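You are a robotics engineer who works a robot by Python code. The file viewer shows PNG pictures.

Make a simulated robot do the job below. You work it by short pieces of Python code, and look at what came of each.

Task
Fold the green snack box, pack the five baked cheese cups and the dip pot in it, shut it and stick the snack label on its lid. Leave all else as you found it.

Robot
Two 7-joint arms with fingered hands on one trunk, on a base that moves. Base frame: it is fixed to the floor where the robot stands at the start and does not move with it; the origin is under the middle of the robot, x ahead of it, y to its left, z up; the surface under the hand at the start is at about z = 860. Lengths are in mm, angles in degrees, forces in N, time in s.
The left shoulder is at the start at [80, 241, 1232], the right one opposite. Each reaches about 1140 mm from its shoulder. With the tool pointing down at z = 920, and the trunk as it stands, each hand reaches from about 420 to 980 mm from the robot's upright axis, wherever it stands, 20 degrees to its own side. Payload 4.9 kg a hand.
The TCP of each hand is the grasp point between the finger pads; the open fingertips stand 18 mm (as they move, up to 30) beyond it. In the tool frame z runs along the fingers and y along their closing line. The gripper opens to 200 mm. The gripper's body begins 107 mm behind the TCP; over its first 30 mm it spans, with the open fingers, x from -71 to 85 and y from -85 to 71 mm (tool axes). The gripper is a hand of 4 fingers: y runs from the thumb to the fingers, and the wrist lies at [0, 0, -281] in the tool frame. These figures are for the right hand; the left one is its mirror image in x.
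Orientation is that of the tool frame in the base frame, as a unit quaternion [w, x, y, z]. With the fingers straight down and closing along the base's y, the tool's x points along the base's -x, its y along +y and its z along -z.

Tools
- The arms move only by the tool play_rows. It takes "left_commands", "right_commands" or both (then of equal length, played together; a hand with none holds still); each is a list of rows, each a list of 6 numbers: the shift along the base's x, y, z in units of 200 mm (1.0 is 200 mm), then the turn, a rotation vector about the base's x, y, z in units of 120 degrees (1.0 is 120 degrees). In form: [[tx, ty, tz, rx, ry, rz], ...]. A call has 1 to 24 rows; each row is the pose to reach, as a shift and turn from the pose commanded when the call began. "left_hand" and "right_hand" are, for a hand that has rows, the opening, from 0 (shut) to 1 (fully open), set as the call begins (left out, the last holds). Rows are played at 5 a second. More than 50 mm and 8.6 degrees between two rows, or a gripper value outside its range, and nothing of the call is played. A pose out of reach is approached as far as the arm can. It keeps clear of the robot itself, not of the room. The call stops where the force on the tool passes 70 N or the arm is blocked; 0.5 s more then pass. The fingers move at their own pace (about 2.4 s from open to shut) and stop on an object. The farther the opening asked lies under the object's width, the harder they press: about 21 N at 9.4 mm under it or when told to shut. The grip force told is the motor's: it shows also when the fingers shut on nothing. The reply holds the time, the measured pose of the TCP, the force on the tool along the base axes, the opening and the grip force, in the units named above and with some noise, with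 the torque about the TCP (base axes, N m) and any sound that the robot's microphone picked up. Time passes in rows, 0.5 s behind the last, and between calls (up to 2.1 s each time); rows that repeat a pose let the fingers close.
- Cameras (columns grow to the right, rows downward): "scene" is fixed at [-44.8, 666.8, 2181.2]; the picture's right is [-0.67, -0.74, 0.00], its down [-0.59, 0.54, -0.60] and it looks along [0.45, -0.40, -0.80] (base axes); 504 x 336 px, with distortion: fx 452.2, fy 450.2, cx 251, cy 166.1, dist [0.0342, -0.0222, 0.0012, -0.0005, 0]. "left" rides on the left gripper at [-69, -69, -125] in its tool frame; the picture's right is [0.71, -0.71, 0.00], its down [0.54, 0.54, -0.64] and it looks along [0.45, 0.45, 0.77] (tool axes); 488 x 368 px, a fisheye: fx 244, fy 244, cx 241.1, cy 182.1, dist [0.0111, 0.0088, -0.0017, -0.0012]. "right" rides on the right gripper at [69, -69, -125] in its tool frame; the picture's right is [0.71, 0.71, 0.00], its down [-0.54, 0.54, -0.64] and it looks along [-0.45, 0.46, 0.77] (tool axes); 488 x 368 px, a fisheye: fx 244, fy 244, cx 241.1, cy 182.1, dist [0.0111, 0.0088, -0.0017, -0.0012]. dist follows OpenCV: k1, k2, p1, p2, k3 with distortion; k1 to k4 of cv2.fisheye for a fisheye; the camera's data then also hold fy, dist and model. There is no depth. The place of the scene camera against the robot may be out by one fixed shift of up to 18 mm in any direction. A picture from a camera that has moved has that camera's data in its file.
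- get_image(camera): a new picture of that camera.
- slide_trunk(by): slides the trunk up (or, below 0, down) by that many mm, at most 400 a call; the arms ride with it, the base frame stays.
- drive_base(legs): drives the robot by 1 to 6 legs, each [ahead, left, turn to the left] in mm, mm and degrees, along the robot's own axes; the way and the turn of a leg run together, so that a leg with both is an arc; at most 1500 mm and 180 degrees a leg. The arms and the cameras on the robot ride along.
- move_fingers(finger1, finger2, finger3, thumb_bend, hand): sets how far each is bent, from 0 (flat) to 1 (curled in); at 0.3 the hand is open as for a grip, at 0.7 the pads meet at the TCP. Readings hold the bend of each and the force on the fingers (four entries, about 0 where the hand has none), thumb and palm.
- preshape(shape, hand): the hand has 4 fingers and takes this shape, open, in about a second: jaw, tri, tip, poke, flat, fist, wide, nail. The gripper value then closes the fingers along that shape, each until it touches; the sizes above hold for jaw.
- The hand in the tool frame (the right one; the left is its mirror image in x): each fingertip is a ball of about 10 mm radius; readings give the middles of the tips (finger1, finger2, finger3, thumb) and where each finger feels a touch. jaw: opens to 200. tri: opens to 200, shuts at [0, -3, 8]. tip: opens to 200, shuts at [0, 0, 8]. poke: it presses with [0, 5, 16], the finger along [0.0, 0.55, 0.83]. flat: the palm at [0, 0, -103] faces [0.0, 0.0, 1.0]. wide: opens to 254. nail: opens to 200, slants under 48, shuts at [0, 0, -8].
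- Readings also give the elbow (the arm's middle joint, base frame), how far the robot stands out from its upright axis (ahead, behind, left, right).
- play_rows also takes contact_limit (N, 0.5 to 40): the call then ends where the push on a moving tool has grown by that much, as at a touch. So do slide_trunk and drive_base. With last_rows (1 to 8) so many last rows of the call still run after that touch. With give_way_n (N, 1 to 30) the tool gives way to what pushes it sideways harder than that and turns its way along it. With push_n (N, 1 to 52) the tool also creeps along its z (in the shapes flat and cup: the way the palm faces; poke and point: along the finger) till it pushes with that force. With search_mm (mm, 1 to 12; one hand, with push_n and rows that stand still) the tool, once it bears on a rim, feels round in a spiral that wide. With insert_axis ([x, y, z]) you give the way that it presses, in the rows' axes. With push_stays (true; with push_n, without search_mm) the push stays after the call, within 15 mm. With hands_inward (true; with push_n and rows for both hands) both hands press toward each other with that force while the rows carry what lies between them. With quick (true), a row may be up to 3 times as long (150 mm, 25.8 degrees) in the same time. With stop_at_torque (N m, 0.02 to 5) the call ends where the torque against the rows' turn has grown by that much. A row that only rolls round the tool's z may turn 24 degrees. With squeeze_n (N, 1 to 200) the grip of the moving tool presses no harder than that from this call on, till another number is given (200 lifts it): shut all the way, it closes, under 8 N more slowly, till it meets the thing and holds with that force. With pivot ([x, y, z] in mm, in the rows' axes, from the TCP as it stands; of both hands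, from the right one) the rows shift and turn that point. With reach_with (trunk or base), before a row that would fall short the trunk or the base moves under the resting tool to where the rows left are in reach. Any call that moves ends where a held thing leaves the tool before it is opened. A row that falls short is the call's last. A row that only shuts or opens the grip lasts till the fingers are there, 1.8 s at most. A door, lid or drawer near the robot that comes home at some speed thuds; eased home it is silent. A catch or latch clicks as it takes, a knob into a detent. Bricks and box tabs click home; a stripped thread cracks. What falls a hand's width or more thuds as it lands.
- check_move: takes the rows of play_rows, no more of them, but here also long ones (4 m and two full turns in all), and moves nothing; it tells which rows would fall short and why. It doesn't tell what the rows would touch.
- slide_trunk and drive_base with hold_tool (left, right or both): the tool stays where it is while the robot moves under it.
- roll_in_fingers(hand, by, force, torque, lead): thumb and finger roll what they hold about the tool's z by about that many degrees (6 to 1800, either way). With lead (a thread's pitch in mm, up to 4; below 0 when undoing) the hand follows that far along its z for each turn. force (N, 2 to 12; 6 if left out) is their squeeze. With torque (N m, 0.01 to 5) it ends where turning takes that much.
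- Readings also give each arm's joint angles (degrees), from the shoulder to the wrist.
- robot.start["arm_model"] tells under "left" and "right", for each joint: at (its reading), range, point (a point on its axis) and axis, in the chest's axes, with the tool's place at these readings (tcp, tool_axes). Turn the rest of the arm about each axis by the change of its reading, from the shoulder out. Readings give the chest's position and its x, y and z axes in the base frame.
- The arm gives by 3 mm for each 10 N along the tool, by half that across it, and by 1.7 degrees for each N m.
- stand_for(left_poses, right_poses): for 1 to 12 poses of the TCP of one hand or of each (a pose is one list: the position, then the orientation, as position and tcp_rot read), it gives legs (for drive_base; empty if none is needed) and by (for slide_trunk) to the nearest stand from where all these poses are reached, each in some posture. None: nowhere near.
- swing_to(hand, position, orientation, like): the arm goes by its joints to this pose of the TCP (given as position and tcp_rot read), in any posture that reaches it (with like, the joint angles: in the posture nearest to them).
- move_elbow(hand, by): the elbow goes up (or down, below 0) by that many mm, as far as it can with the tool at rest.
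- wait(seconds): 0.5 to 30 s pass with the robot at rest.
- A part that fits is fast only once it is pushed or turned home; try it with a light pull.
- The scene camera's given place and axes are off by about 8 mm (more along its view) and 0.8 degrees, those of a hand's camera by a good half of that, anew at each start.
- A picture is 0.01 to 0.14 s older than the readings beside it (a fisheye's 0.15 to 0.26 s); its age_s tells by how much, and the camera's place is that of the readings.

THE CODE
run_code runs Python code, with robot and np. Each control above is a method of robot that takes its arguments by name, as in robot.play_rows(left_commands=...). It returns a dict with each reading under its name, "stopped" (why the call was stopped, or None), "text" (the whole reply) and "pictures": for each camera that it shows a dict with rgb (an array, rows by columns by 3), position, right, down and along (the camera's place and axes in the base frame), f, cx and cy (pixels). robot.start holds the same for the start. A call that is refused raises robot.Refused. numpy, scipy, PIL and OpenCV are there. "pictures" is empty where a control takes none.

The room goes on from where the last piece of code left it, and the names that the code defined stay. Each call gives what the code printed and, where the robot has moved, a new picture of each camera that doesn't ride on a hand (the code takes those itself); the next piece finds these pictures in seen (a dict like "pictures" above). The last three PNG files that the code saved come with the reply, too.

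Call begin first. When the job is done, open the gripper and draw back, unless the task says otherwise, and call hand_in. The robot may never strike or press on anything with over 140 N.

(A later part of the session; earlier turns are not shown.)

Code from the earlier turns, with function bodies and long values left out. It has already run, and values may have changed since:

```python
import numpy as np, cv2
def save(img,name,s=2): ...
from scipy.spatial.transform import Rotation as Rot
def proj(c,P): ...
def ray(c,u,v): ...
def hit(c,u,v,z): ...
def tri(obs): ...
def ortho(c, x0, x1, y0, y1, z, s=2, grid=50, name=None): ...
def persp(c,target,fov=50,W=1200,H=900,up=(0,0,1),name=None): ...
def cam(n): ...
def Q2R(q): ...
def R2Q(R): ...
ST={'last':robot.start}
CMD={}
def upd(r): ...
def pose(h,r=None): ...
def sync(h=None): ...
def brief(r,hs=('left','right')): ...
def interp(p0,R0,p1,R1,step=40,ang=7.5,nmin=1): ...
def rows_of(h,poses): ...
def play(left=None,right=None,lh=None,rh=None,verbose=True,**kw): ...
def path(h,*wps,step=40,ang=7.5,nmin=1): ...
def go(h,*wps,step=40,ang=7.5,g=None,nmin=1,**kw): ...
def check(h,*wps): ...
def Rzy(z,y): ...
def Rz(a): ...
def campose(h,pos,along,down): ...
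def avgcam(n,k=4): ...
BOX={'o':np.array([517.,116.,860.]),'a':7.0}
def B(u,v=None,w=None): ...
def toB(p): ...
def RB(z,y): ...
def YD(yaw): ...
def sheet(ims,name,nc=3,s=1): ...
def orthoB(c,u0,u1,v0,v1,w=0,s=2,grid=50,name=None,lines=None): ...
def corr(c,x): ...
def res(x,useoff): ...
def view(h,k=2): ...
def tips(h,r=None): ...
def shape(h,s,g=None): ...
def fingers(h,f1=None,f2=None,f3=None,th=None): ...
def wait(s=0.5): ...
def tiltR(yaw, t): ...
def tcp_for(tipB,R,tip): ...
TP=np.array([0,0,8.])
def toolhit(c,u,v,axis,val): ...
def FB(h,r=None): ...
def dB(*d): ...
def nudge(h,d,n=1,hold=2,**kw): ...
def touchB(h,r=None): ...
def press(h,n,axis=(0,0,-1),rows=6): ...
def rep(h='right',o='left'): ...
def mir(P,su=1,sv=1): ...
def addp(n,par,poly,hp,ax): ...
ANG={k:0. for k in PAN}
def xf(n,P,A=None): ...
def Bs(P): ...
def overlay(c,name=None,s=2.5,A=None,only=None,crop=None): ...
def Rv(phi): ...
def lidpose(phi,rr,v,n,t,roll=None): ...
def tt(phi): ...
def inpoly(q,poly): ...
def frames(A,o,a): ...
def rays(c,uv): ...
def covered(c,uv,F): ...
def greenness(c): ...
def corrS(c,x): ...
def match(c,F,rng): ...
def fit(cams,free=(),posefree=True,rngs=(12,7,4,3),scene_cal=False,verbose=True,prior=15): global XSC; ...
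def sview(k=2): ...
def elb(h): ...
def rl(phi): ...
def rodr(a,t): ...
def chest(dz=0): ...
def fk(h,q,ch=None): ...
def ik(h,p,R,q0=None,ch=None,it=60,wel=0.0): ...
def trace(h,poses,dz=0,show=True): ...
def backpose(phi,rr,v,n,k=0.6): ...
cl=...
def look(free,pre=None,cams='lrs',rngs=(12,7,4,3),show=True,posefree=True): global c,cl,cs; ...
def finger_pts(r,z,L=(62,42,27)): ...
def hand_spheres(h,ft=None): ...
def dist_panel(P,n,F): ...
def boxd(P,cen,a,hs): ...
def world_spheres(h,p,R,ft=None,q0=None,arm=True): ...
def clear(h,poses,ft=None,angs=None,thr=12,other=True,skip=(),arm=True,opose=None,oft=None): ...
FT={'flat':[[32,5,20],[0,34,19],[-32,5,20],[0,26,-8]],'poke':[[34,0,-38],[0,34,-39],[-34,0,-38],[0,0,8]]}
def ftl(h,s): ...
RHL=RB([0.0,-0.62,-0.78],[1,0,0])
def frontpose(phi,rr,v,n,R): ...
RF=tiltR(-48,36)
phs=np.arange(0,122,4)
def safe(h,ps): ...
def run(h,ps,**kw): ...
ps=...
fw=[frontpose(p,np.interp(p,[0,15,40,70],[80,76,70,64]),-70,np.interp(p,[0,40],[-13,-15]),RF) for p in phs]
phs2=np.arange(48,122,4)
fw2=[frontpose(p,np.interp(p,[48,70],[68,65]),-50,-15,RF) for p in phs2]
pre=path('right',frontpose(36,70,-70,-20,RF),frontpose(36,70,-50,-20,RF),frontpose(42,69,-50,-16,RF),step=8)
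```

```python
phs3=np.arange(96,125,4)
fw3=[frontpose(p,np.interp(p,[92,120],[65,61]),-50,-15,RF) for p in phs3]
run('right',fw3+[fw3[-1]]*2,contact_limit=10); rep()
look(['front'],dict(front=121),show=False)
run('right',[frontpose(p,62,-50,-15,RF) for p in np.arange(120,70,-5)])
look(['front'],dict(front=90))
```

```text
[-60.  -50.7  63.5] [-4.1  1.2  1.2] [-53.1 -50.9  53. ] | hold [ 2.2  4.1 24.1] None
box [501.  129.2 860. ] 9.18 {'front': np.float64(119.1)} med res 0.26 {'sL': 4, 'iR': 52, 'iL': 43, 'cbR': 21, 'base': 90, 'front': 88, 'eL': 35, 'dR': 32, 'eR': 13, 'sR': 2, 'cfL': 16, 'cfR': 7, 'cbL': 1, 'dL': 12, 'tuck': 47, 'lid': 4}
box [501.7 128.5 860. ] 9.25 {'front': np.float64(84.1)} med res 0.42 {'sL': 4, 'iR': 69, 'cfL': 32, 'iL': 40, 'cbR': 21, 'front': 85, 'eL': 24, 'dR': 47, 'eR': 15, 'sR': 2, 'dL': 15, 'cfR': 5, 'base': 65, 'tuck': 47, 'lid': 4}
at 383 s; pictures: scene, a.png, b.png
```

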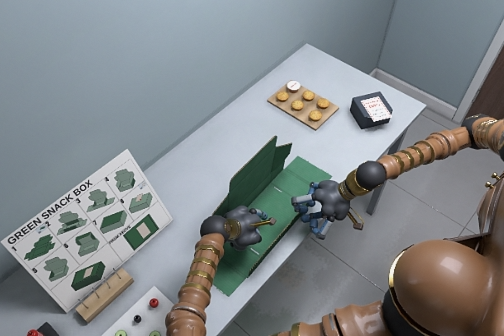

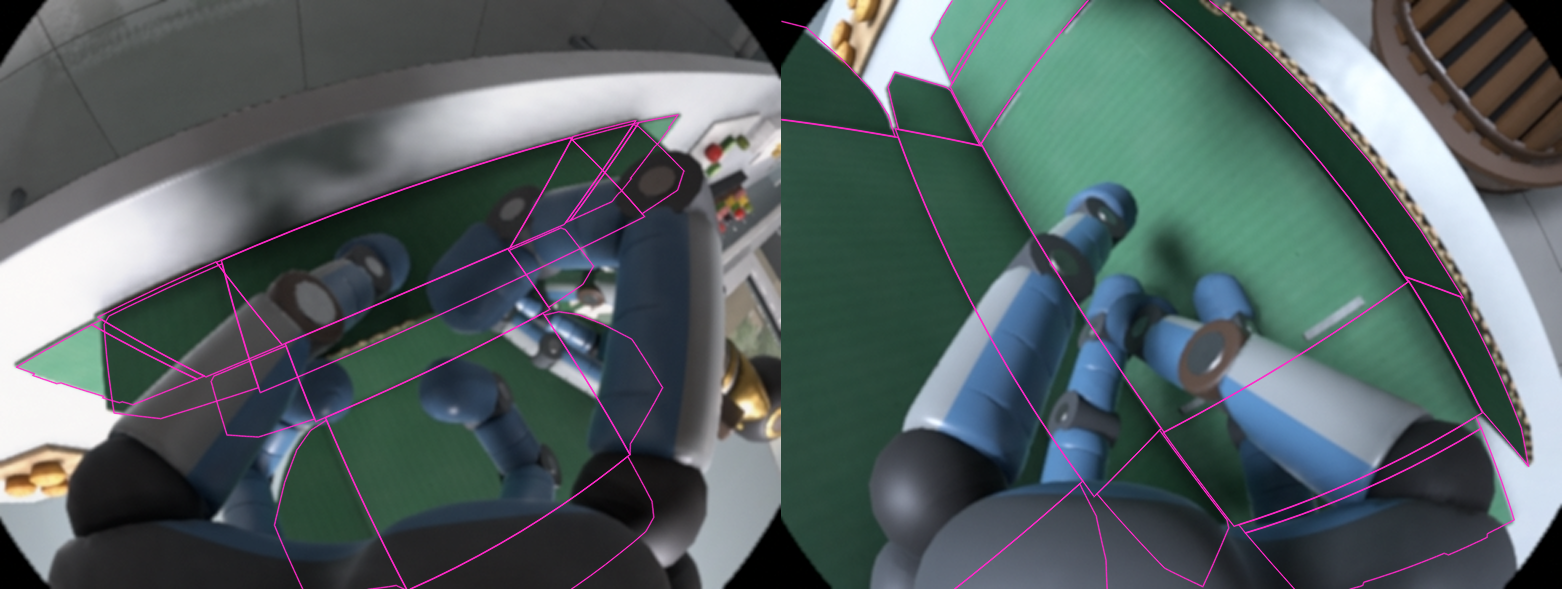

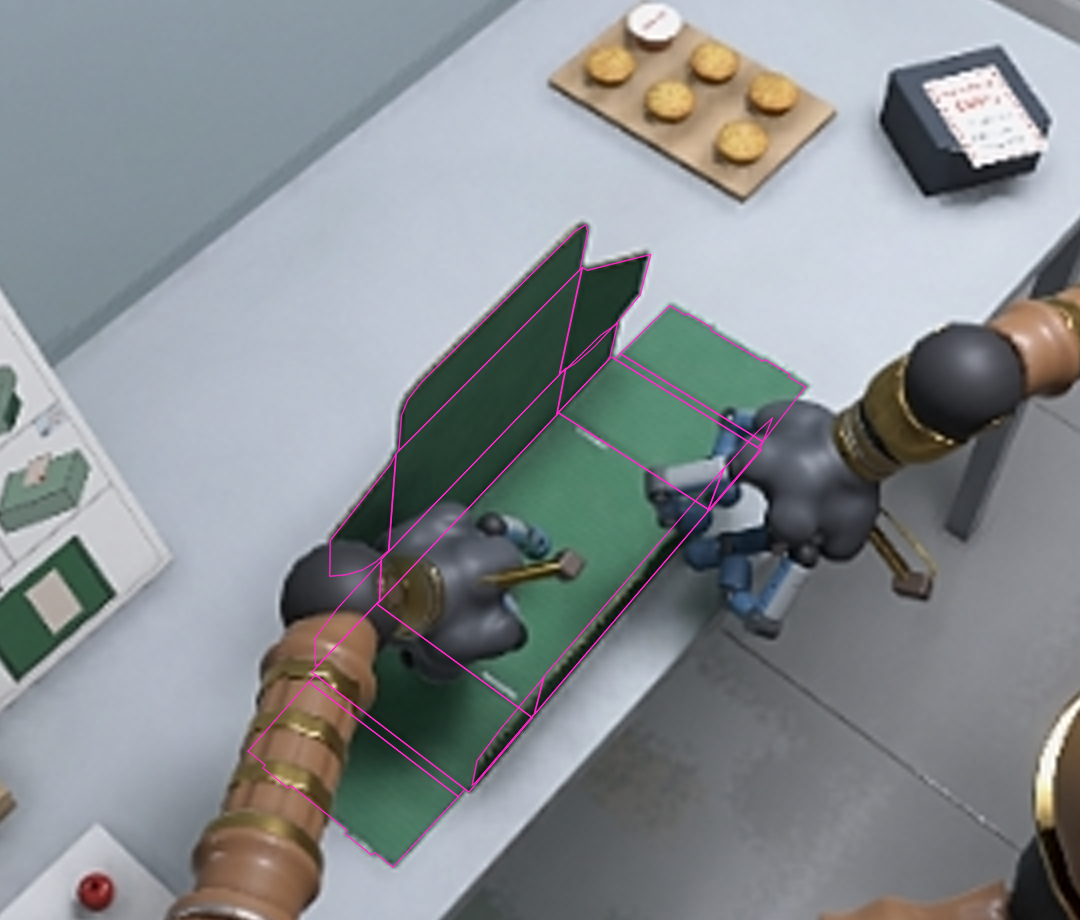

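```python
phs3=np.arange(80,133,4)
fw3=[frontpose(p,np.interp(p,[92,120],[64,61]),-50,-15,RF) for p in phs3]
clear('right',fw3,angs=[dict(front=p-4) for p in phs3]); ANG['front']=128; clear('left',[CMD['left']],other=False)
run('right',fw3+[fw3[-1]]*2,contact_limit=10); rep()
look(['front'],dict(front=127),show=False)
run('right',[frontpose(p,62,-50,-15,RF) for p in np.arange(125,70,-5)])
look(['front'],dict(front=90))
```

```text
right n 14 joint margin (12, 0) | front-thT -3@0, front-thd 5@0, front-f3d 10@0
left n 1 joint margin (33, 0) | base-f3T -3@0, table-f3T 0@0, dL-palm 4@0, dL-f2p 6@0, base-f3d 7@0, table-f3d 10@0
[-51.5 -50.   59.2] [-4.7 -0.2  1.7] [-43.6 -50.8  49.2] | hold [ 2.7  0.1 24.6] None
box [501.2 129.5 860. ] 9.12 {'front': np.float64(128.9)} med res 0.5 {'sL': 4, 'iR': 47, 'iL': 42, 'cbR': 20, 'base': 90, 'front': 89, 'eL': 35, 'dR': 35, 'eR': 13, 'sR': 1, 'cfL': 15, 'cfR': 5, 'cbL': 1, 'dL': 12, 'tuck': 47, 'lid': 4}
box [501.7 128.7 860. ] 9.17 {'front': np.float64(96.5)} med res 0.36 {'sL': 3, 'iR': 71, 'cfL': 16, 'iL': 40, 'cbR': 21, 'eL': 23, 'dR': 46, 'eR': 15, 'sR': 2, 'dL': 15, 'base': 65, 'front': 64, 'cbL': 2, 'cfR': 2, 'tuck': 47, 'lid': 4}
at 390 s; pictures: scene, a.png, b.png
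```

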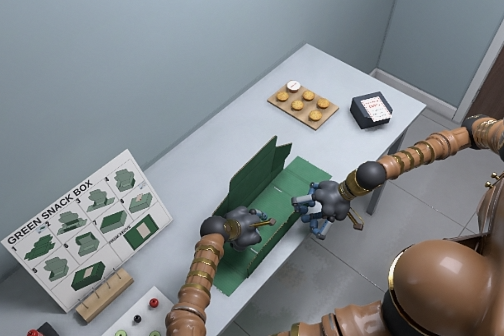

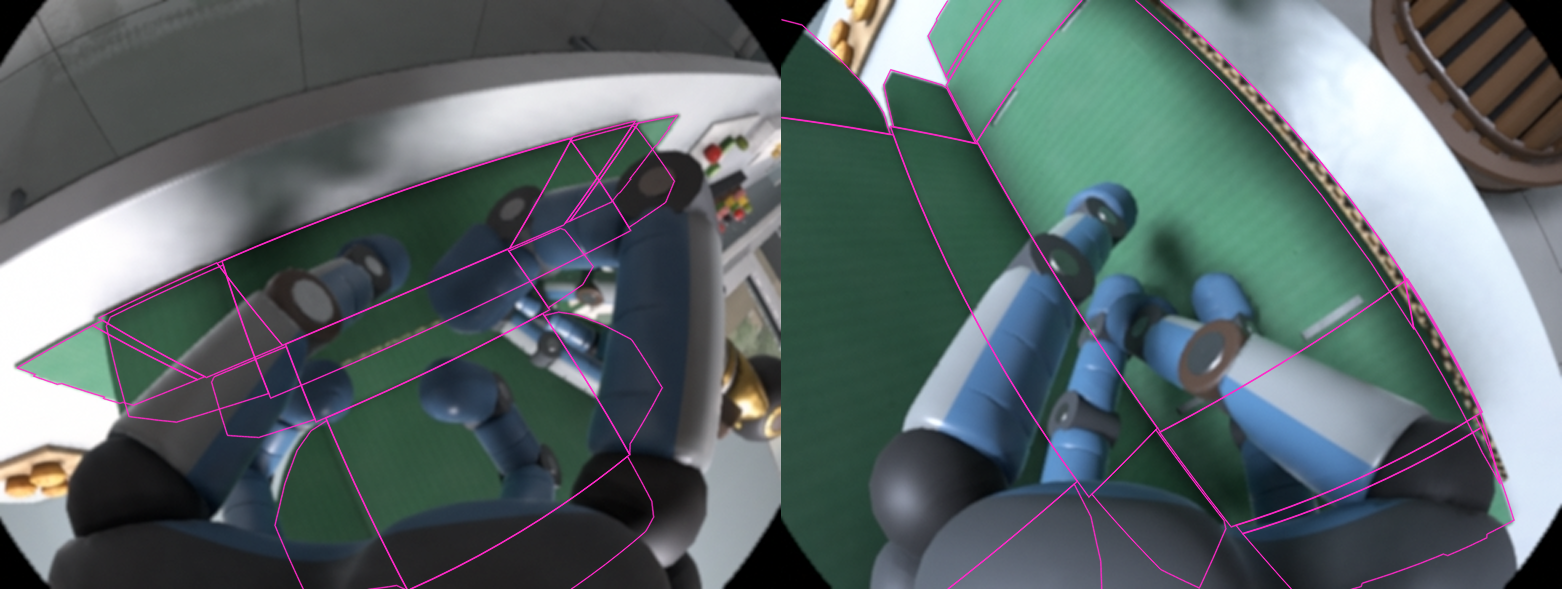

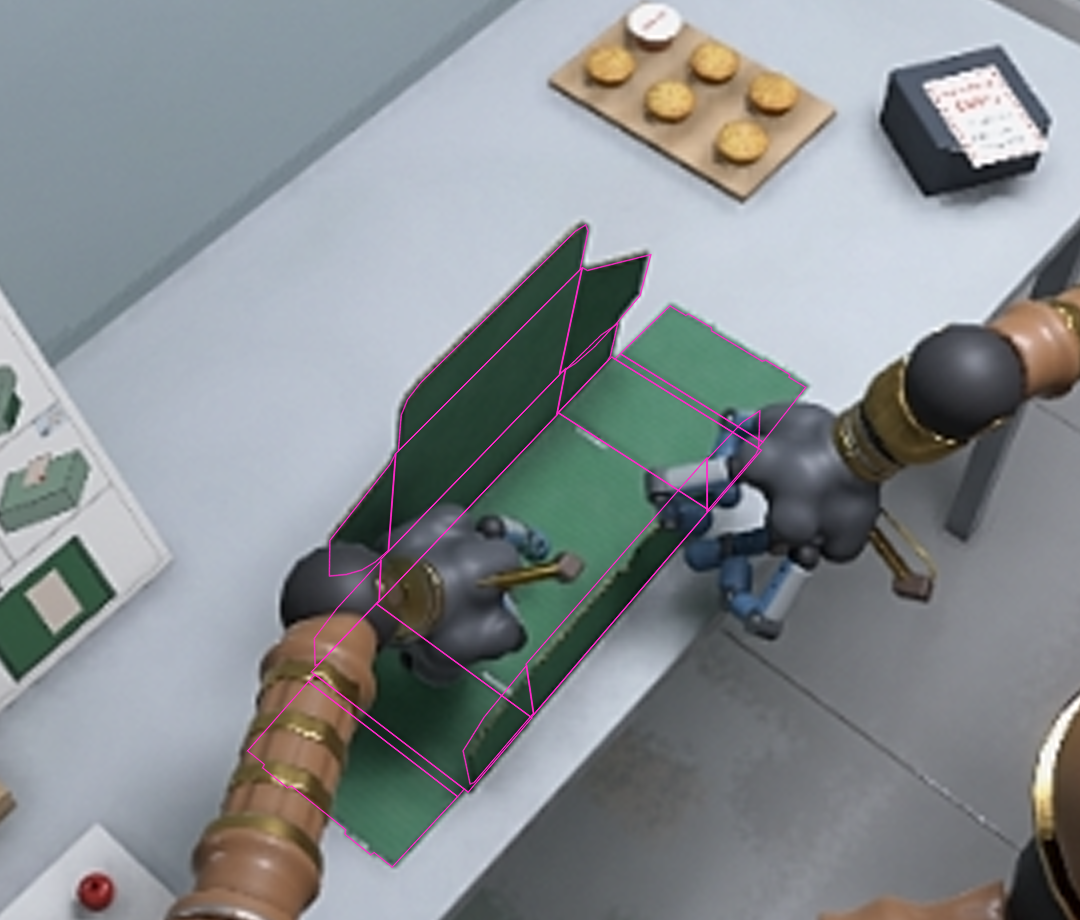

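```python
ANG['front']=92.5
def cflap(side,fb,psi,d,n,w,R):
    # side: -1 right, +1 left; fb: -1 front, +1 back
    f=np.radians(psi); e=np.array([-fb*np.sin(f),side*np.cos(f)]); no=np.array([fb*np.cos(f),side*np.sin(f)])
    q=np.array([fb*80.5,side*121])+d*e+n*no
    return (tcp_for((q[0],q[1],w),R,TP),R)
RC=tiltR(0,42)
pss=np.arange(0,127,6)
cf=[cflap(-1,-1,p,np.interp(p,[0,60],[64,60]),14,38,RC) for p in pss]
pre=path('right',frontpose(45,85,-90,-25,RF),(tcp_for((-135,-170,55),tiltR(-25,40),TP),tiltR(-25,40)),cflap(-1,-1,0,64,30,38,RC),step=25)
clear('right',pre+cf,angs=[{}]*len(pre)+[dict(cfR=p) for p in pss]); print(safe('right',pre+cf))
cb=[cflap(-1,1,p,np.interp(p,[0,60],[64,60]),14,36,RC) for p in pss]
clear('right',cb,angs=[dict(cbR=p,cfR=88) for p in pss]);
```

```text
right n 33 joint margin (1, 8) | front-f1d -8@32, dR-f3p -7@32, cfR-f1d -5@32, dR-f3m -5@32, dR-palm -1@30, front-f1m 0@32, cfR-thT 0@32, cbR-f3m 2@29, cfR-thd 2@11, cfR-f1m 2@32, cfR-f1T 5@32, cfR-f3T 9@10, cfR-f3d 10@9, back-f3m 11@32, cbR-f3p 11@30, front-f1T 11@32
True
right n 22 joint margin (33, 14) | dR-palm -24@18, dR-f2p -13@7, dR-f2m -12@6, cfR-f1d -10@21, cfR-f1m -9@21, cbR-f3d -6@21, back-f3d -5@21, cfR-f1T -4@21, dR-f2d -2@6, cbR-thT -1@21, cbR-f3T 3@21, back-f3m 3@21, cbR-thd 4@0, cbR-f3m 6@21, back-f3T 8@21, dR-f3d 8@21
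at 390 s; pictures: scene
```

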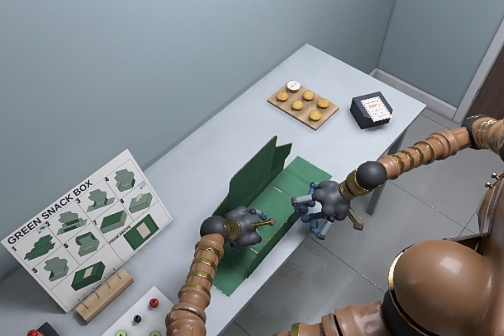

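```python
FT['out']=[[22,0,8],[0,110,8],[-22,0,8],[0,-22,8]]
TO=np.array([0,110,8.])
def cflap(side,fb,psi,d,n,w,R,T=TO):
    f=np.radians(psi); e=np.array([-fb*np.sin(f),side*np.cos(f)]); no=np.array([fb*np.cos(f),side*np.sin(f)])
    q=np.array([fb*80.5,side*121])+d*e+n*no
    return (tcp_for((q[0],q[1],w),R,T),R)
def RCf(p): return tiltR(-25,8)
def RCb(p): return tiltR(np.interp(p,[0,30,90,126],[15,5,-25,-30]),8)
cf=[cflap(-1,-1,p,np.interp(p,[0,60],[62,60]),14,40,RCf(p)) for p in pss]
clear('right',cf,ft=FT['out'],angs=[dict(cfR=p) for p in pss])
cb=[cflap(-1,1,p,np.interp(p,[0,60],[62,60]),14,40,RCb(p)) for p in pss]
clear('right',cb,ft=FT['out'],angs=[dict(cbR=p,cfR=88) for p in pss]);
```

```text
right n 22 joint margin (21, 0) | cfR-f2T 0@21, cfR-f2d 4@21, cfR-f2m 8@21, iR-thT 8@15, sR-thT 9@21, table-thT 11@0, iR-f3T 11@8, sR-f3T 11@20, eR-f3T 11@21, eR-thT 11@21, eR-f1T 12@18
right n 22 joint margin (28, 10) | cbR-f2T -1@21, cfR-f2d 4@18, cfR-f2m 6@19, cbR-f2d 6@21, iR-thT 8@11, sR-thT 8@21, cfR-f2T 9@17, eR-thT 9@21, table-thT 11@0, iR-f1T 11@6, iR-f3T 11@7, sR-f1T 11@17, eR-f1T 11@18, sR-f3T 11@20, eR-f3T 11@21, cbR-f2m 12@0
at 390 s; pictures: none, as the robot has not moved
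```

```python
def outshape(h):
    fingers(h,0.65,0.3,0.65,0.65); r=wait(1.0); print(r[h+'_fingertips'])
run('right',path('right',frontpose(45,85,-90,-25,RF),(tcp_for((-140,-230,70),tiltR(-30,20),TP),tiltR(-30,20)),(B(-150,-290,70),RCf(0)),step=25))
outshape('right')
def RCf(p): return tiltR(-25,10)
cf=[cflap(-1,-1,p,np.interp(p,[0,60],[62,60]),13.5,42,RCf(p)) for p in pss]
pre=path('right',cflap(-1,-1,0,62,30,42,RCf(0)),step=25)
clear('right',pre+cf,angs=[{}]*len(pre)+[dict(cfR=p) for p in pss])
run('right',pre); run('right',cf[:21]+[cf[20]]*2,contact_limit=6); print(FB('right'),touchB('right'))
look(['front','cfR'],dict(cfR=120),show=False)
run('right',[cflap(-1,-1,p,60,13.5,42,RCf(p)) for p in np.arange(114,59,-6)])
look(['front','cfR'],dict(cfR=88))
```

```text
[[7.6, -0.2, -15.4], [-0.3, 54.6, -5.7], [-7.0, -0.5, -16.3], [-0.2, -20.1, 6.4]]
right n 24 joint margin (18, 0) | iR-thT 8@17, sR-thT 8@23, eR-thT 10@23, table-thT 10@2
[ 0.76174015 -0.42679262  0.21      ] [None, array([-26.7, -90.4,  35.5]), None, None]
box [502.4 129.3 860. ] 9.2 {'front': np.float64(87.4), 'cfR': np.float64(120.0)} med res 0.44 {'sL': 2, 'iR': 53, 'cfL': 48, 'iL': 40, 'cbR': 39, 'front': 93, 'eL': 24, 'dR': 35, 'eR': 15, 'sR': 2, 'dL': 19, 'base': 59, 'cfR': 2, 'tuck': 46, 'lid': 4}
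box [501.9 128.5 860. ] 9.26 {'front': np.float64(86.1), 'cfR': np.float64(88.0)} med res 0.43 {'sL': 3, 'iR': 60, 'cfL': 44, 'iL': 37, 'cbR': 39, 'front': 105, 'eL': 24, 'dR': 31, 'eR': 14, 'sR': 4, 'dL': 26, 'base': 63, 'lid': 6, 'cfR': 2, 'tuck': 45}
at 410 s; pictures: scene, a.png, b.png
```

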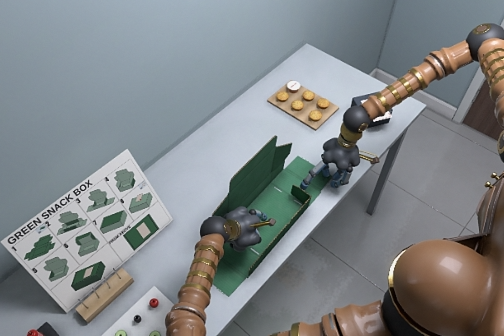

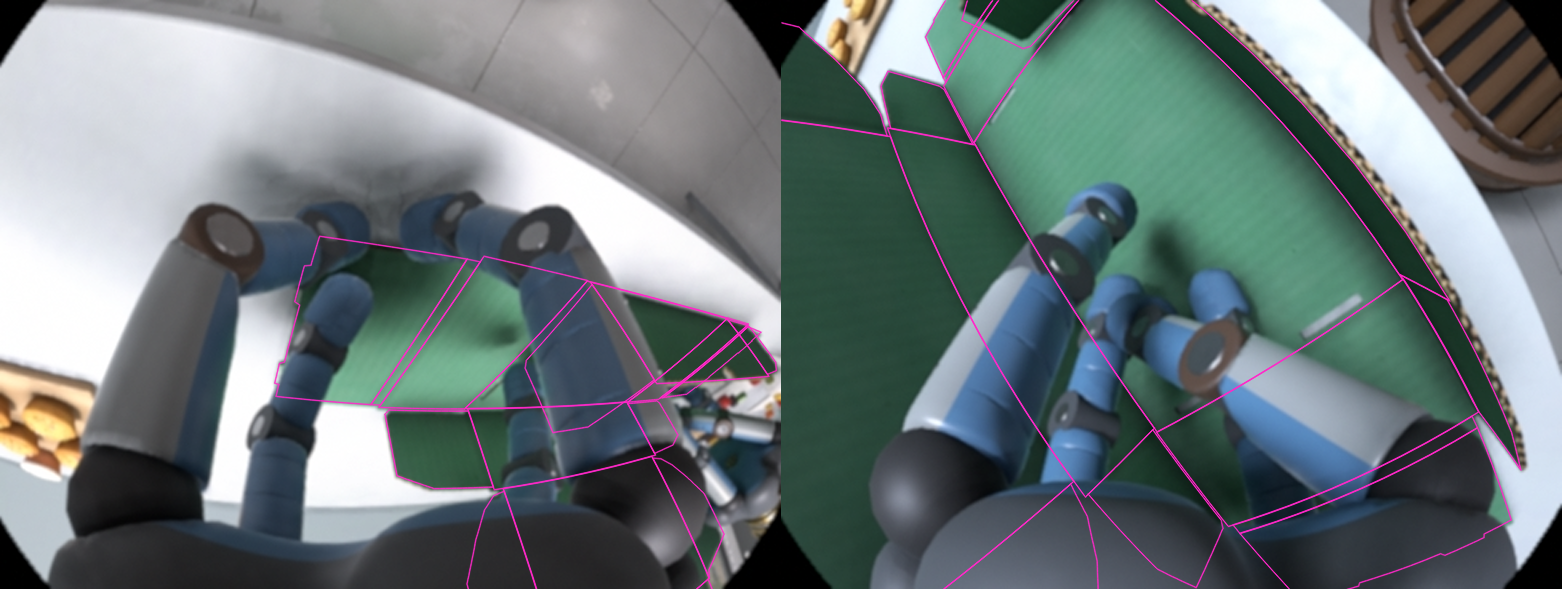

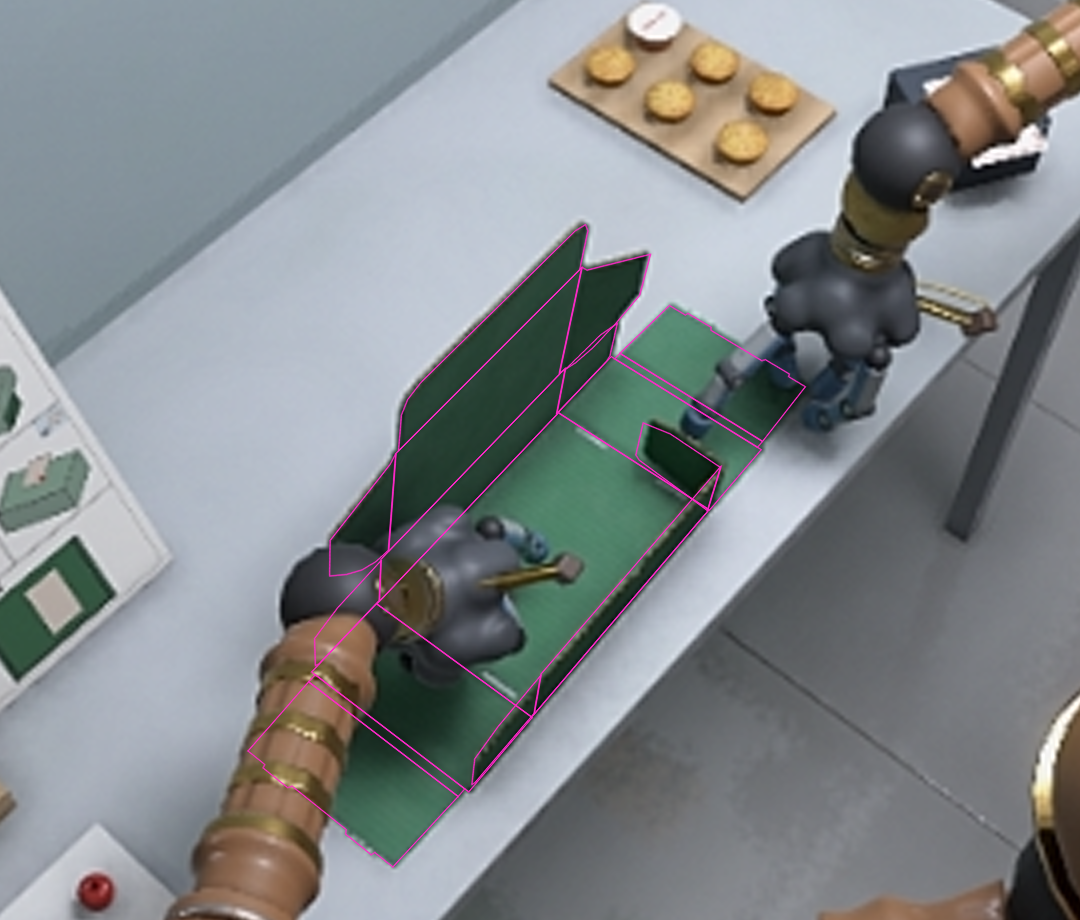

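```python
def setf(h,f1=None,f2=None,f3=None,th=None,tmax=6):
    r=fingers(h,f1,f2,f3,th); last=np.array(r[h+'_fingertips'])
    for k in range(tmax):
        r=wait(0.8); now=np.array(r[h+'_fingertips'])
        if np.abs(now-last).max()<2.5: break
        last=now
    print(h,'tips',now.round(0).tolist())
print(ST['last']['right_fingertips'])
ANG.update(cfR=87,front=88)
def RCb(p): return tiltR(np.interp(p,[0,30,90,126],[12,3,-25,-30]),10)
cb=[cflap(-1,1,p,np.interp(p,[0,60],[62,60]),13.5,42,RCb(p)) for p in pss]
pre=path('right',(tcp_for((0,-232,44),RCf(0),TO),RCf(0)),(tcp_for((108,-232,44),RCb(0),TO),RCb(0)),cflap(-1,1,0,62,27,42,RCb(0)),step=25)
clear('right',pre+cb,angs=[{}]*len(pre)+[dict(cbR=p) for p in pss])
run('right',pre,contact_limit=6); run('right',cb[:11]+[cb[10]]*2,contact_limit=6); print(FB('right'),touchB('right'))
look(['front','back','lid','cbR'],dict(cbR=60))
```

```text
[[22.4, 0.1, 7.7], [-0.1, 109.4, 8.1], [-22.0, 0.2, 8.1], [0.4, -21.9, 8.3]]
right n 36 joint margin (24, 0) | cbR-f2T -1@35, iR-thT 5@25, sR-thT 5@35, cfR-f2m 6@33, cbR-f2d 6@14, eR-thT 6@35, cfR-f2d 7@32, table-thT 8@13, iR-f3T 9@21, sR-f3T 9@34, eR-f3T 9@35, iR-f1T 10@20, sR-f1T 10@31, eR-f1T 10@32, cbR-f2m 11@14
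[ 1.0952201  -0.55343738  0.51      ] [None, array([  27.1, -156.1,   33.6]), None, None]
box [501.1 128.  860. ] 9.32 {'front': np.float64(86.2), 'back': np.float64(92.5), 'lid': np.float64(0.4), 'cbR': np.float64(64.9)} med res 0.37 {'sL': 2, 'iR': 48, 'cfL': 33, 'iL': 36, 'cbR': 12, 'front': 92, 'eL': 14, 'dR': 36, 'dL': 22, 'cfR': 12, 'base': 39, 'back': 1, 'eR': 38, 'sR': 4, 'tuck': 47, 'lid': 3}
at 431 s; pictures: scene, a.png, b.png
```

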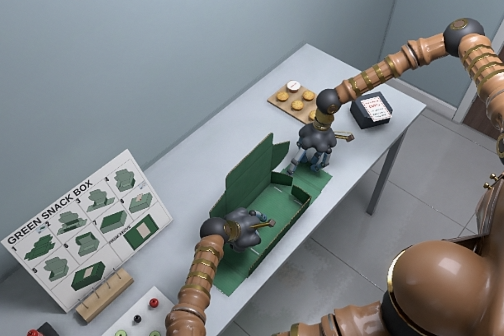

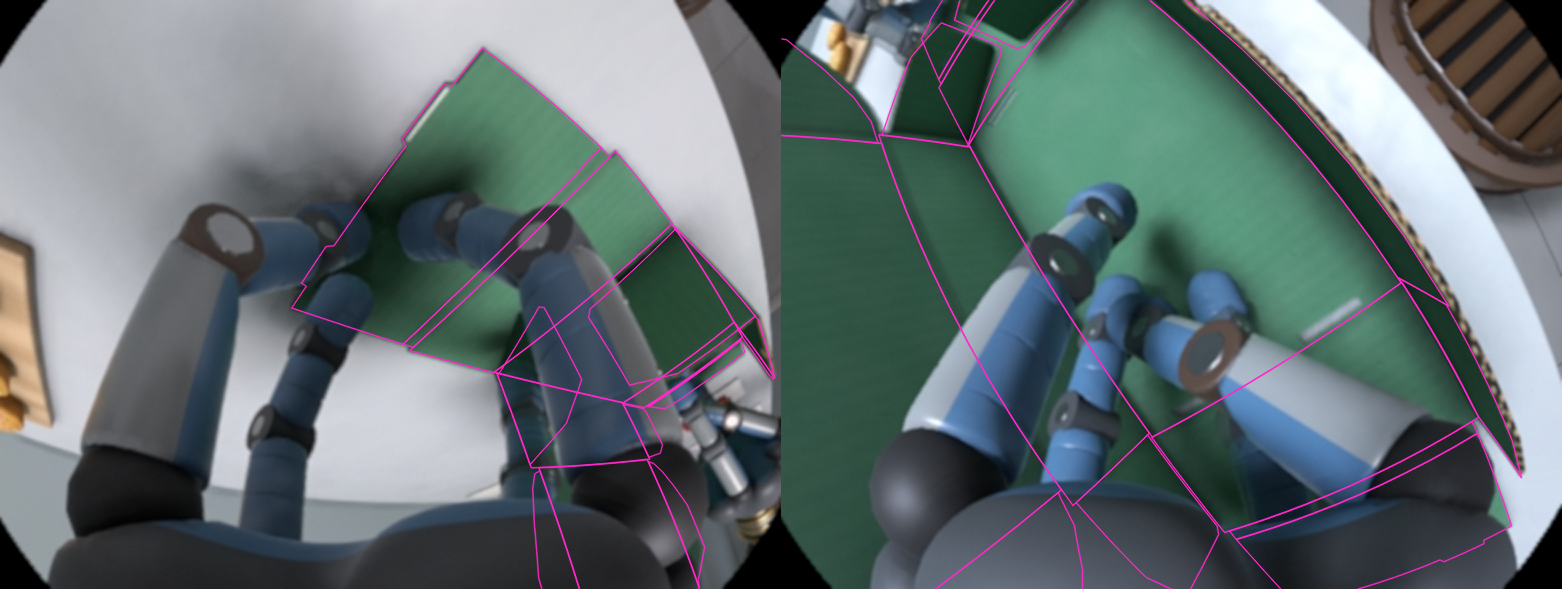

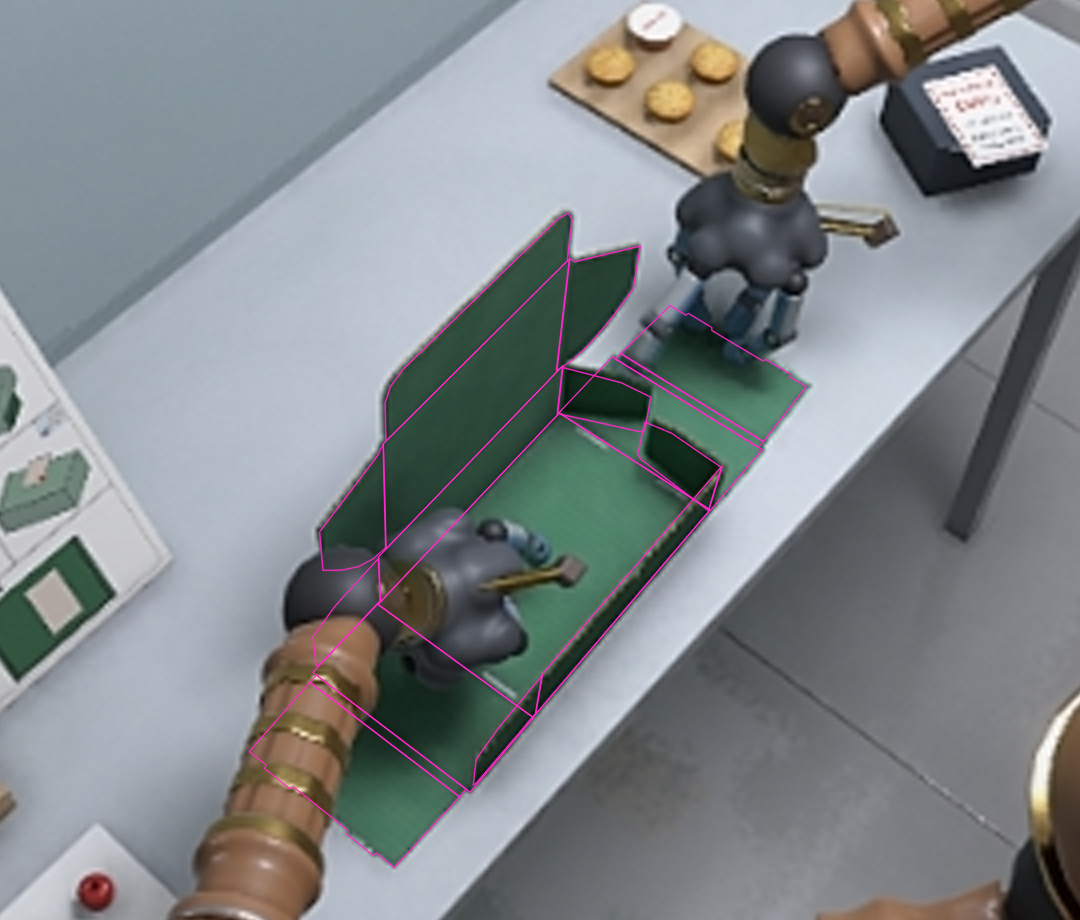

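```python
run('right',cb[11:21]+[cb[20]]*2,contact_limit=6); print(FB('right'),touchB('right'))
run('right',[cflap(-1,1,p,60,13.5,42,RCb(p)) for p in np.arange(114,59,-6)])
run('right',path('right',(tcp_for((10,-200,70),tiltR(0,10),TO),tiltR(0,10))))
look(['front','back','lid','cbR','cfR'],dict(cbR=88))
save(cl['rgb'][0:130,60:260],'c.png',6)
```

```text
[-0.64840781 -1.04884094  0.04      ] [None, array([ 16.8, -88.8,  34. ]), None, None]
box [501.7 126.4 860. ] 9.36 {'front': np.float64(86.0), 'back': np.float64(85.5), 'lid': np.float64(2.5), 'cbR': np.float64(83.1), 'cfR': np.float64(87.0)} med res 0.41 {'sL': 3, 'iR': 68, 'cfL': 33, 'iL': 30, 'cbR': 24, 'front': 98, 'eL': 14, 'dR': 44, 'cfR': 13, 'base': 39, 'back': 13, 'eR': 39, 'sR': 4, 'dL': 27, 'tuck': 48, 'lid': 3}
at 439 s; pictures: scene, a.png, b.png, c.png
```

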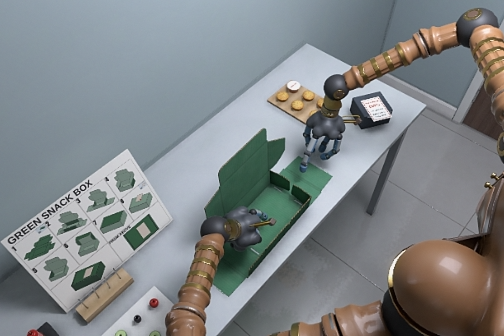

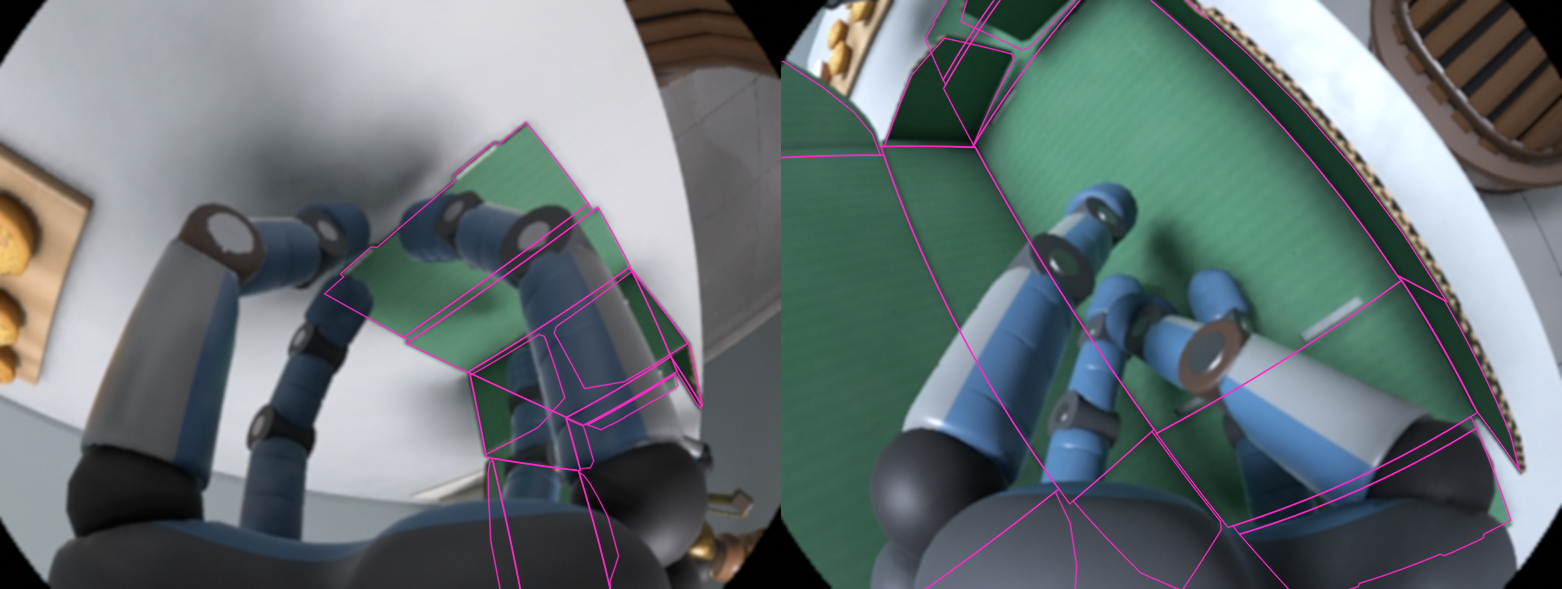

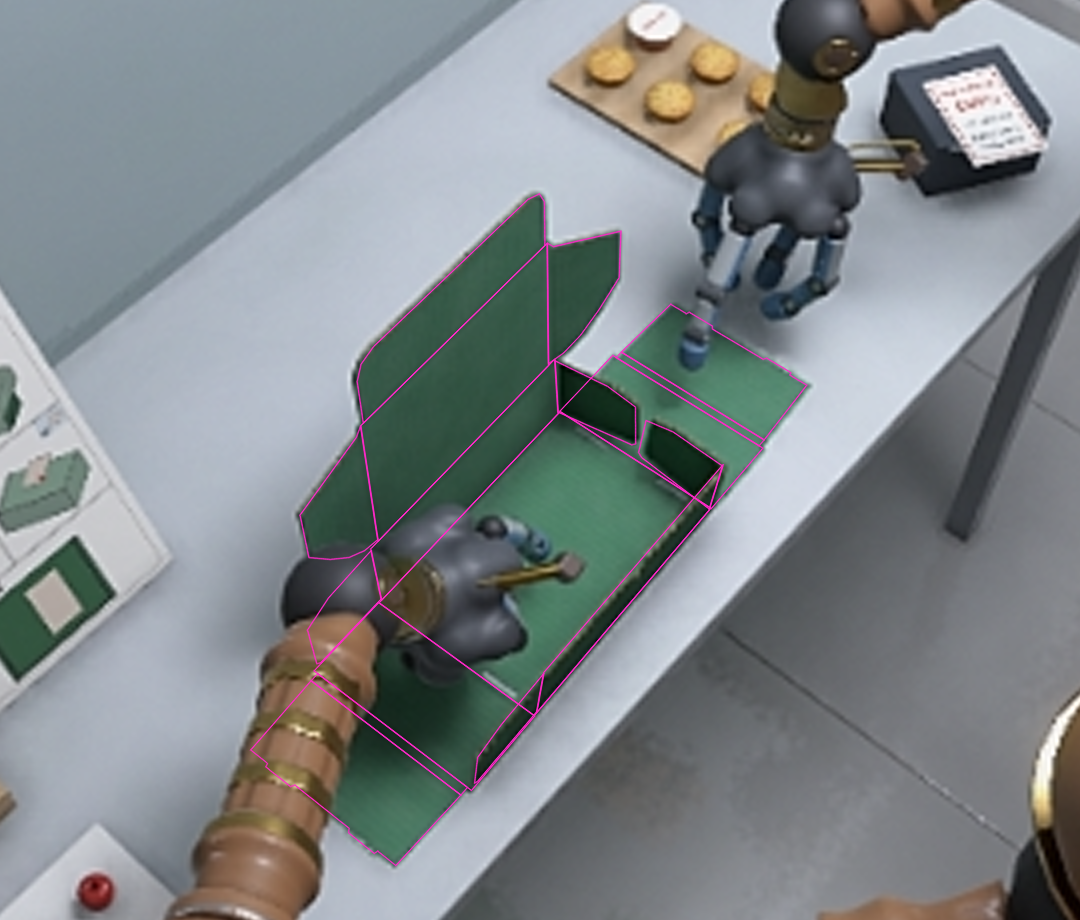

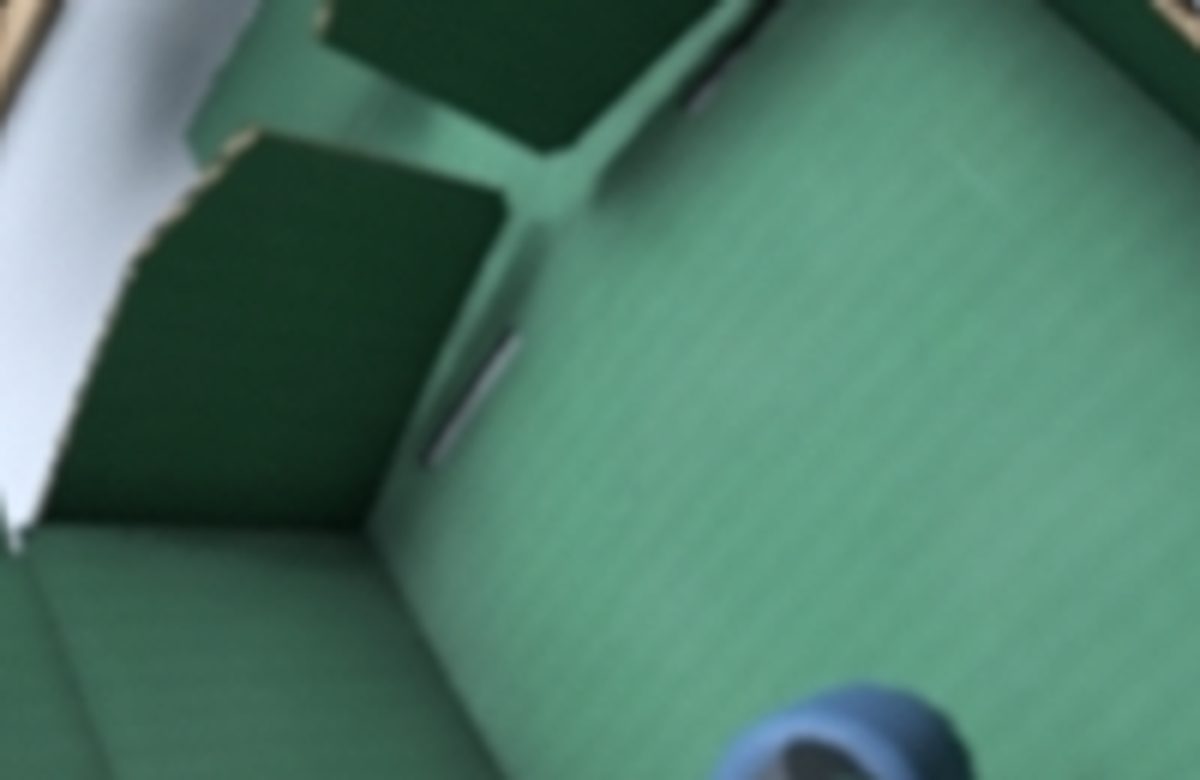

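```python
sync()
def tiltL(yaw,t): return tiltR(yaw,t)
# left out
ps=path('left',(CMD['left'][0]+dB(-10,10,30),CMD['left'][1]),(B(-30,230,130),RHL),(B(-60,330,130),YD(-90)))
clear('left',ps); run('left',ps)
run('right',path('right',(B(-20,-260,160),YD(-45))))
shape('right','flat'); wait(1.5)
T3R=np.array([-32,5,20.]); RHR=RB([0.05,0.5,-0.865],[1,0,0])
ps=path('right',(tcp_for((-8,-120,130),RHR,T3R),RHR),(tcp_for((-8,-55,100),RHR,T3R),RHR),(tcp_for((-8,-55,26),RHR,T3R),RHR))
clear('right',ps); run('right',ps)
go('right',(tcp_for((-8,-55,6),RHR,T3R),RHR),step=2,contact_limit=3,verbose=False); press('right',22)
print(ST['last']['left_joint angles'],ST['last']['right_joint angles'])
look(['front','back','lid','cbR','cfR'])
```

```text
left n 12 joint margin (20, 5) | 
!! off by 9.8 left
right n 12 joint margin (26, 0) | cfR-f3p 10@11
press right [ 0.1 -4.8 12.2] None [[-4.0, -3.0, 34.0], [29.0, -32.0, 18.0], [-5.0, -48.0, 13.0], [18.0, -46.0, 44.0]]
[64.2, 97.4, -118.9, 123.0, -99.9, 61.7, -118.5] [43.8, 77.2, -117.8, 106.7, 80.5, -39.8, 61.5]
box [500.7 126.7 860. ] 9.24 {'front': np.float64(86.9), 'back': np.float64(86.3), 'lid': np.float64(1.1), 'cbR': np.float64(81.5), 'cfR': np.float64(87.0)} med res 0.4 {'iL': 60, 'sL': 4, 'eL': 14, 'cbL': 38, 'iR': 28, 'dL': 34, 'cbR': 6, 'cfR': 3, 'front': 59, 'eR': 17, 'cfL': 13, 'tuck': 47, 'base': 35, 'lid': 3, 'back': 1, 'dR': 28, 'sR': 1}
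at 454 s; pictures: scene, a.png, b.png
```

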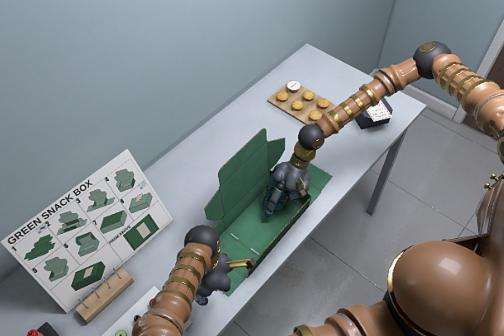

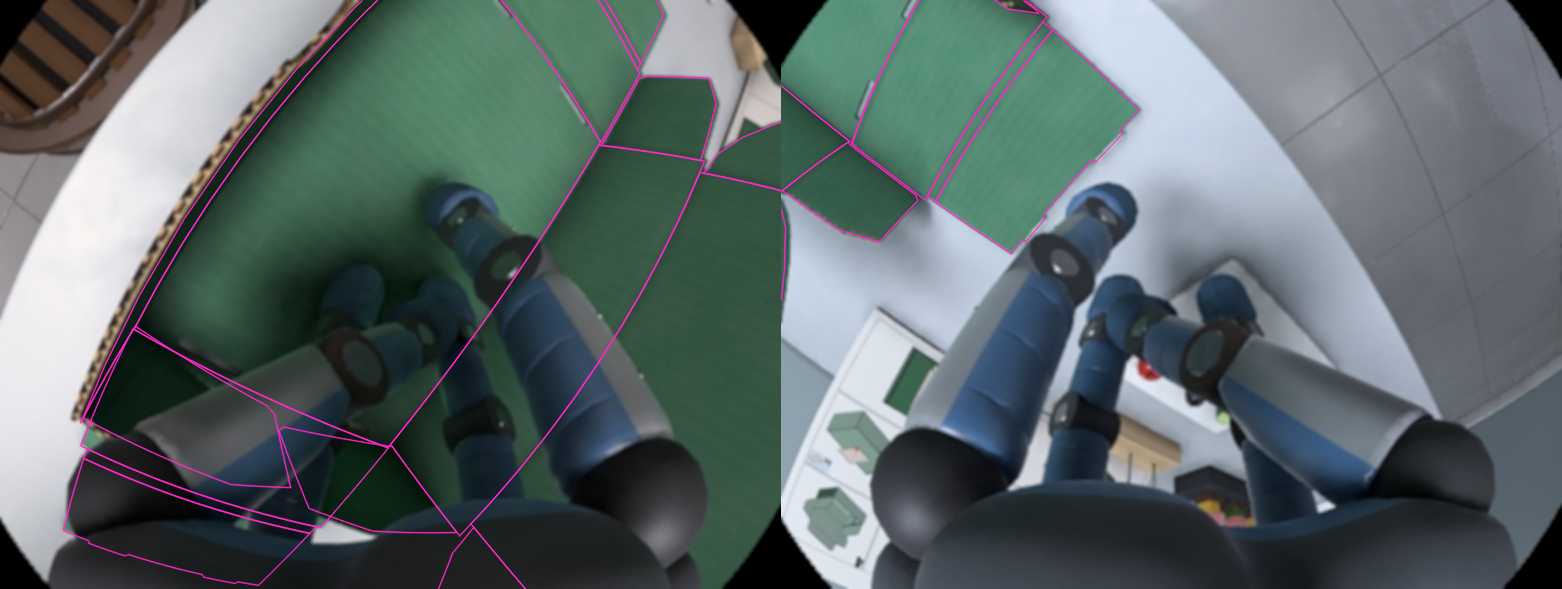

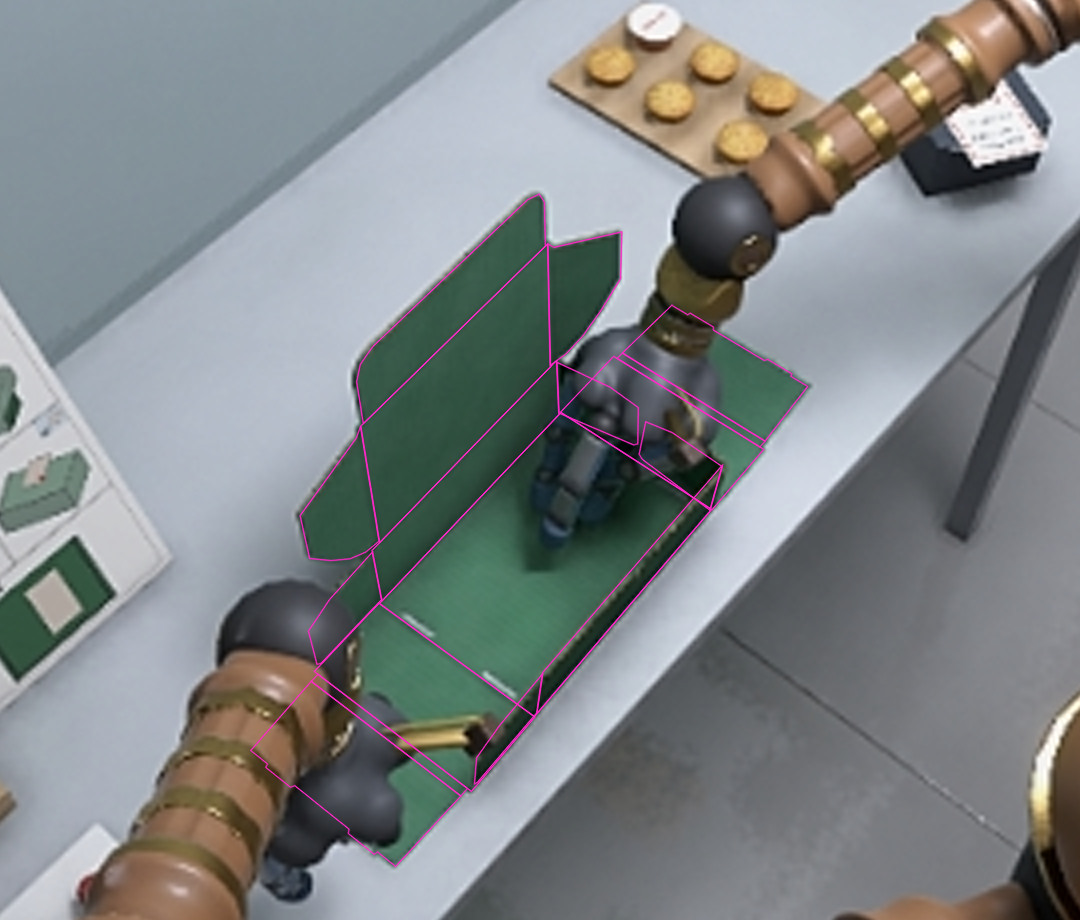

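```python
def Rout(az,t,d):
    # tool-frame radial direction d points along box azimuth az; tool z leans that way by t
    d=np.array(d,float); a=np.array([np.cos(np.radians(az)),np.sin(np.radians(az)),0]); dn=np.array([0,0,-1.]); c_,s_=np.cos(np.radians(t)),np.sin(np.radians(t))
    z=dn*c_+a*s_; e=a*c_-dn*s_
    M=np.stack([e,np.cross(z,e),z],1)@np.stack([d,np.cross([0,0,1],d),[0,0,1]],1).T
    return Rz(BOX['a'])*Rot.from_matrix(M)
TO3=np.array([110,0,8.]); FTL3=[[-22,0,8],[0,22,8],[110,0,8],[0,-22,8]]
def LCf(p): return Rout(-65,10,[1,0,0])
def LCb(p): return Rout(-90-np.interp(p,[0,30,90,126],[12,3,-25,-30]),10,[1,0,0])
pss=np.arange(0,124,6); pss[-1]=122
cf=[cflap(1,-1,p,np.interp(p,[0,60],[62,60]),13.5,42,LCf(p),TO3) for p in pss]
cb=[cflap(1,1,p,np.interp(p,[0,60],[62,60]),13.5,42,LCb(p),TO3) for p in pss]
run('left',path('left',(B(-100,310,130),YD(0))))
run('left',path('left',(B(-130,300,130),LCf(0))))
shape('left','jaw'); setf('left',0.65,0.65,0.3,0.65); print(ST['last']['left_joint angles'])
pre=path('left',cflap(1,-1,0,66,35,60,LCf(0),TO3),cflap(1,-1,0,62,28,42,LCf(0),TO3),step=25)
clear('left',pre+cf,angs=[{}]*len(pre)+[dict(cfL=p) for p in pss])
mid=[cflap(1,-1,p,60,13.5,42,LCf(p),TO3) for p in np.arange(114,59,-6)]
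clear('left',cb,angs=[dict(cbL=p,cfL=88) for p in pss]);
```

```text
!! off by 9.4 left
!! off by 10.9 left
!! off by 9.8 left
left tips [[-23.0, -0.0, 7.0], [-0.0, 22.0, 8.0], [110.0, -0.0, 8.0], [-0.0, -22.0, 8.0]]
[84.3, 71.9, -108.9, 134.9, -114.4, 80.5, 80.6]
left n 26 joint margin (12, 0) | cfL-f3T -3@6, cfL-f3d -0@5, iL-f1T 6@20, cfL-f3m 7@5, sL-f1T 8@25, table-f1T 9@9, eL-f2T 9@23, iL-thT 9@13, sL-thT 9@25, eL-thT 10@25, sL-f2T 10@22, iL-f2T 10@22, table-f2T 12@10
left n 21 joint margin (31, 18) | cbL-f3T -3@1, cbL-f3d -2@0, cbL-f3m 4@0, iL-f1T 6@11, cfL-f3m 6@19, sL-f1T 7@20, cfL-f3d 8@18, iL-f2T 9@6, sL-f2T 9@17, eL-f2T 9@18, table-f1T 9@0, iL-thT 9@7, sL-thT 9@20, eL-thT 10@20, eL-f1T 10@20, table-f2T 12@0
at 466 s; pictures: scene
```

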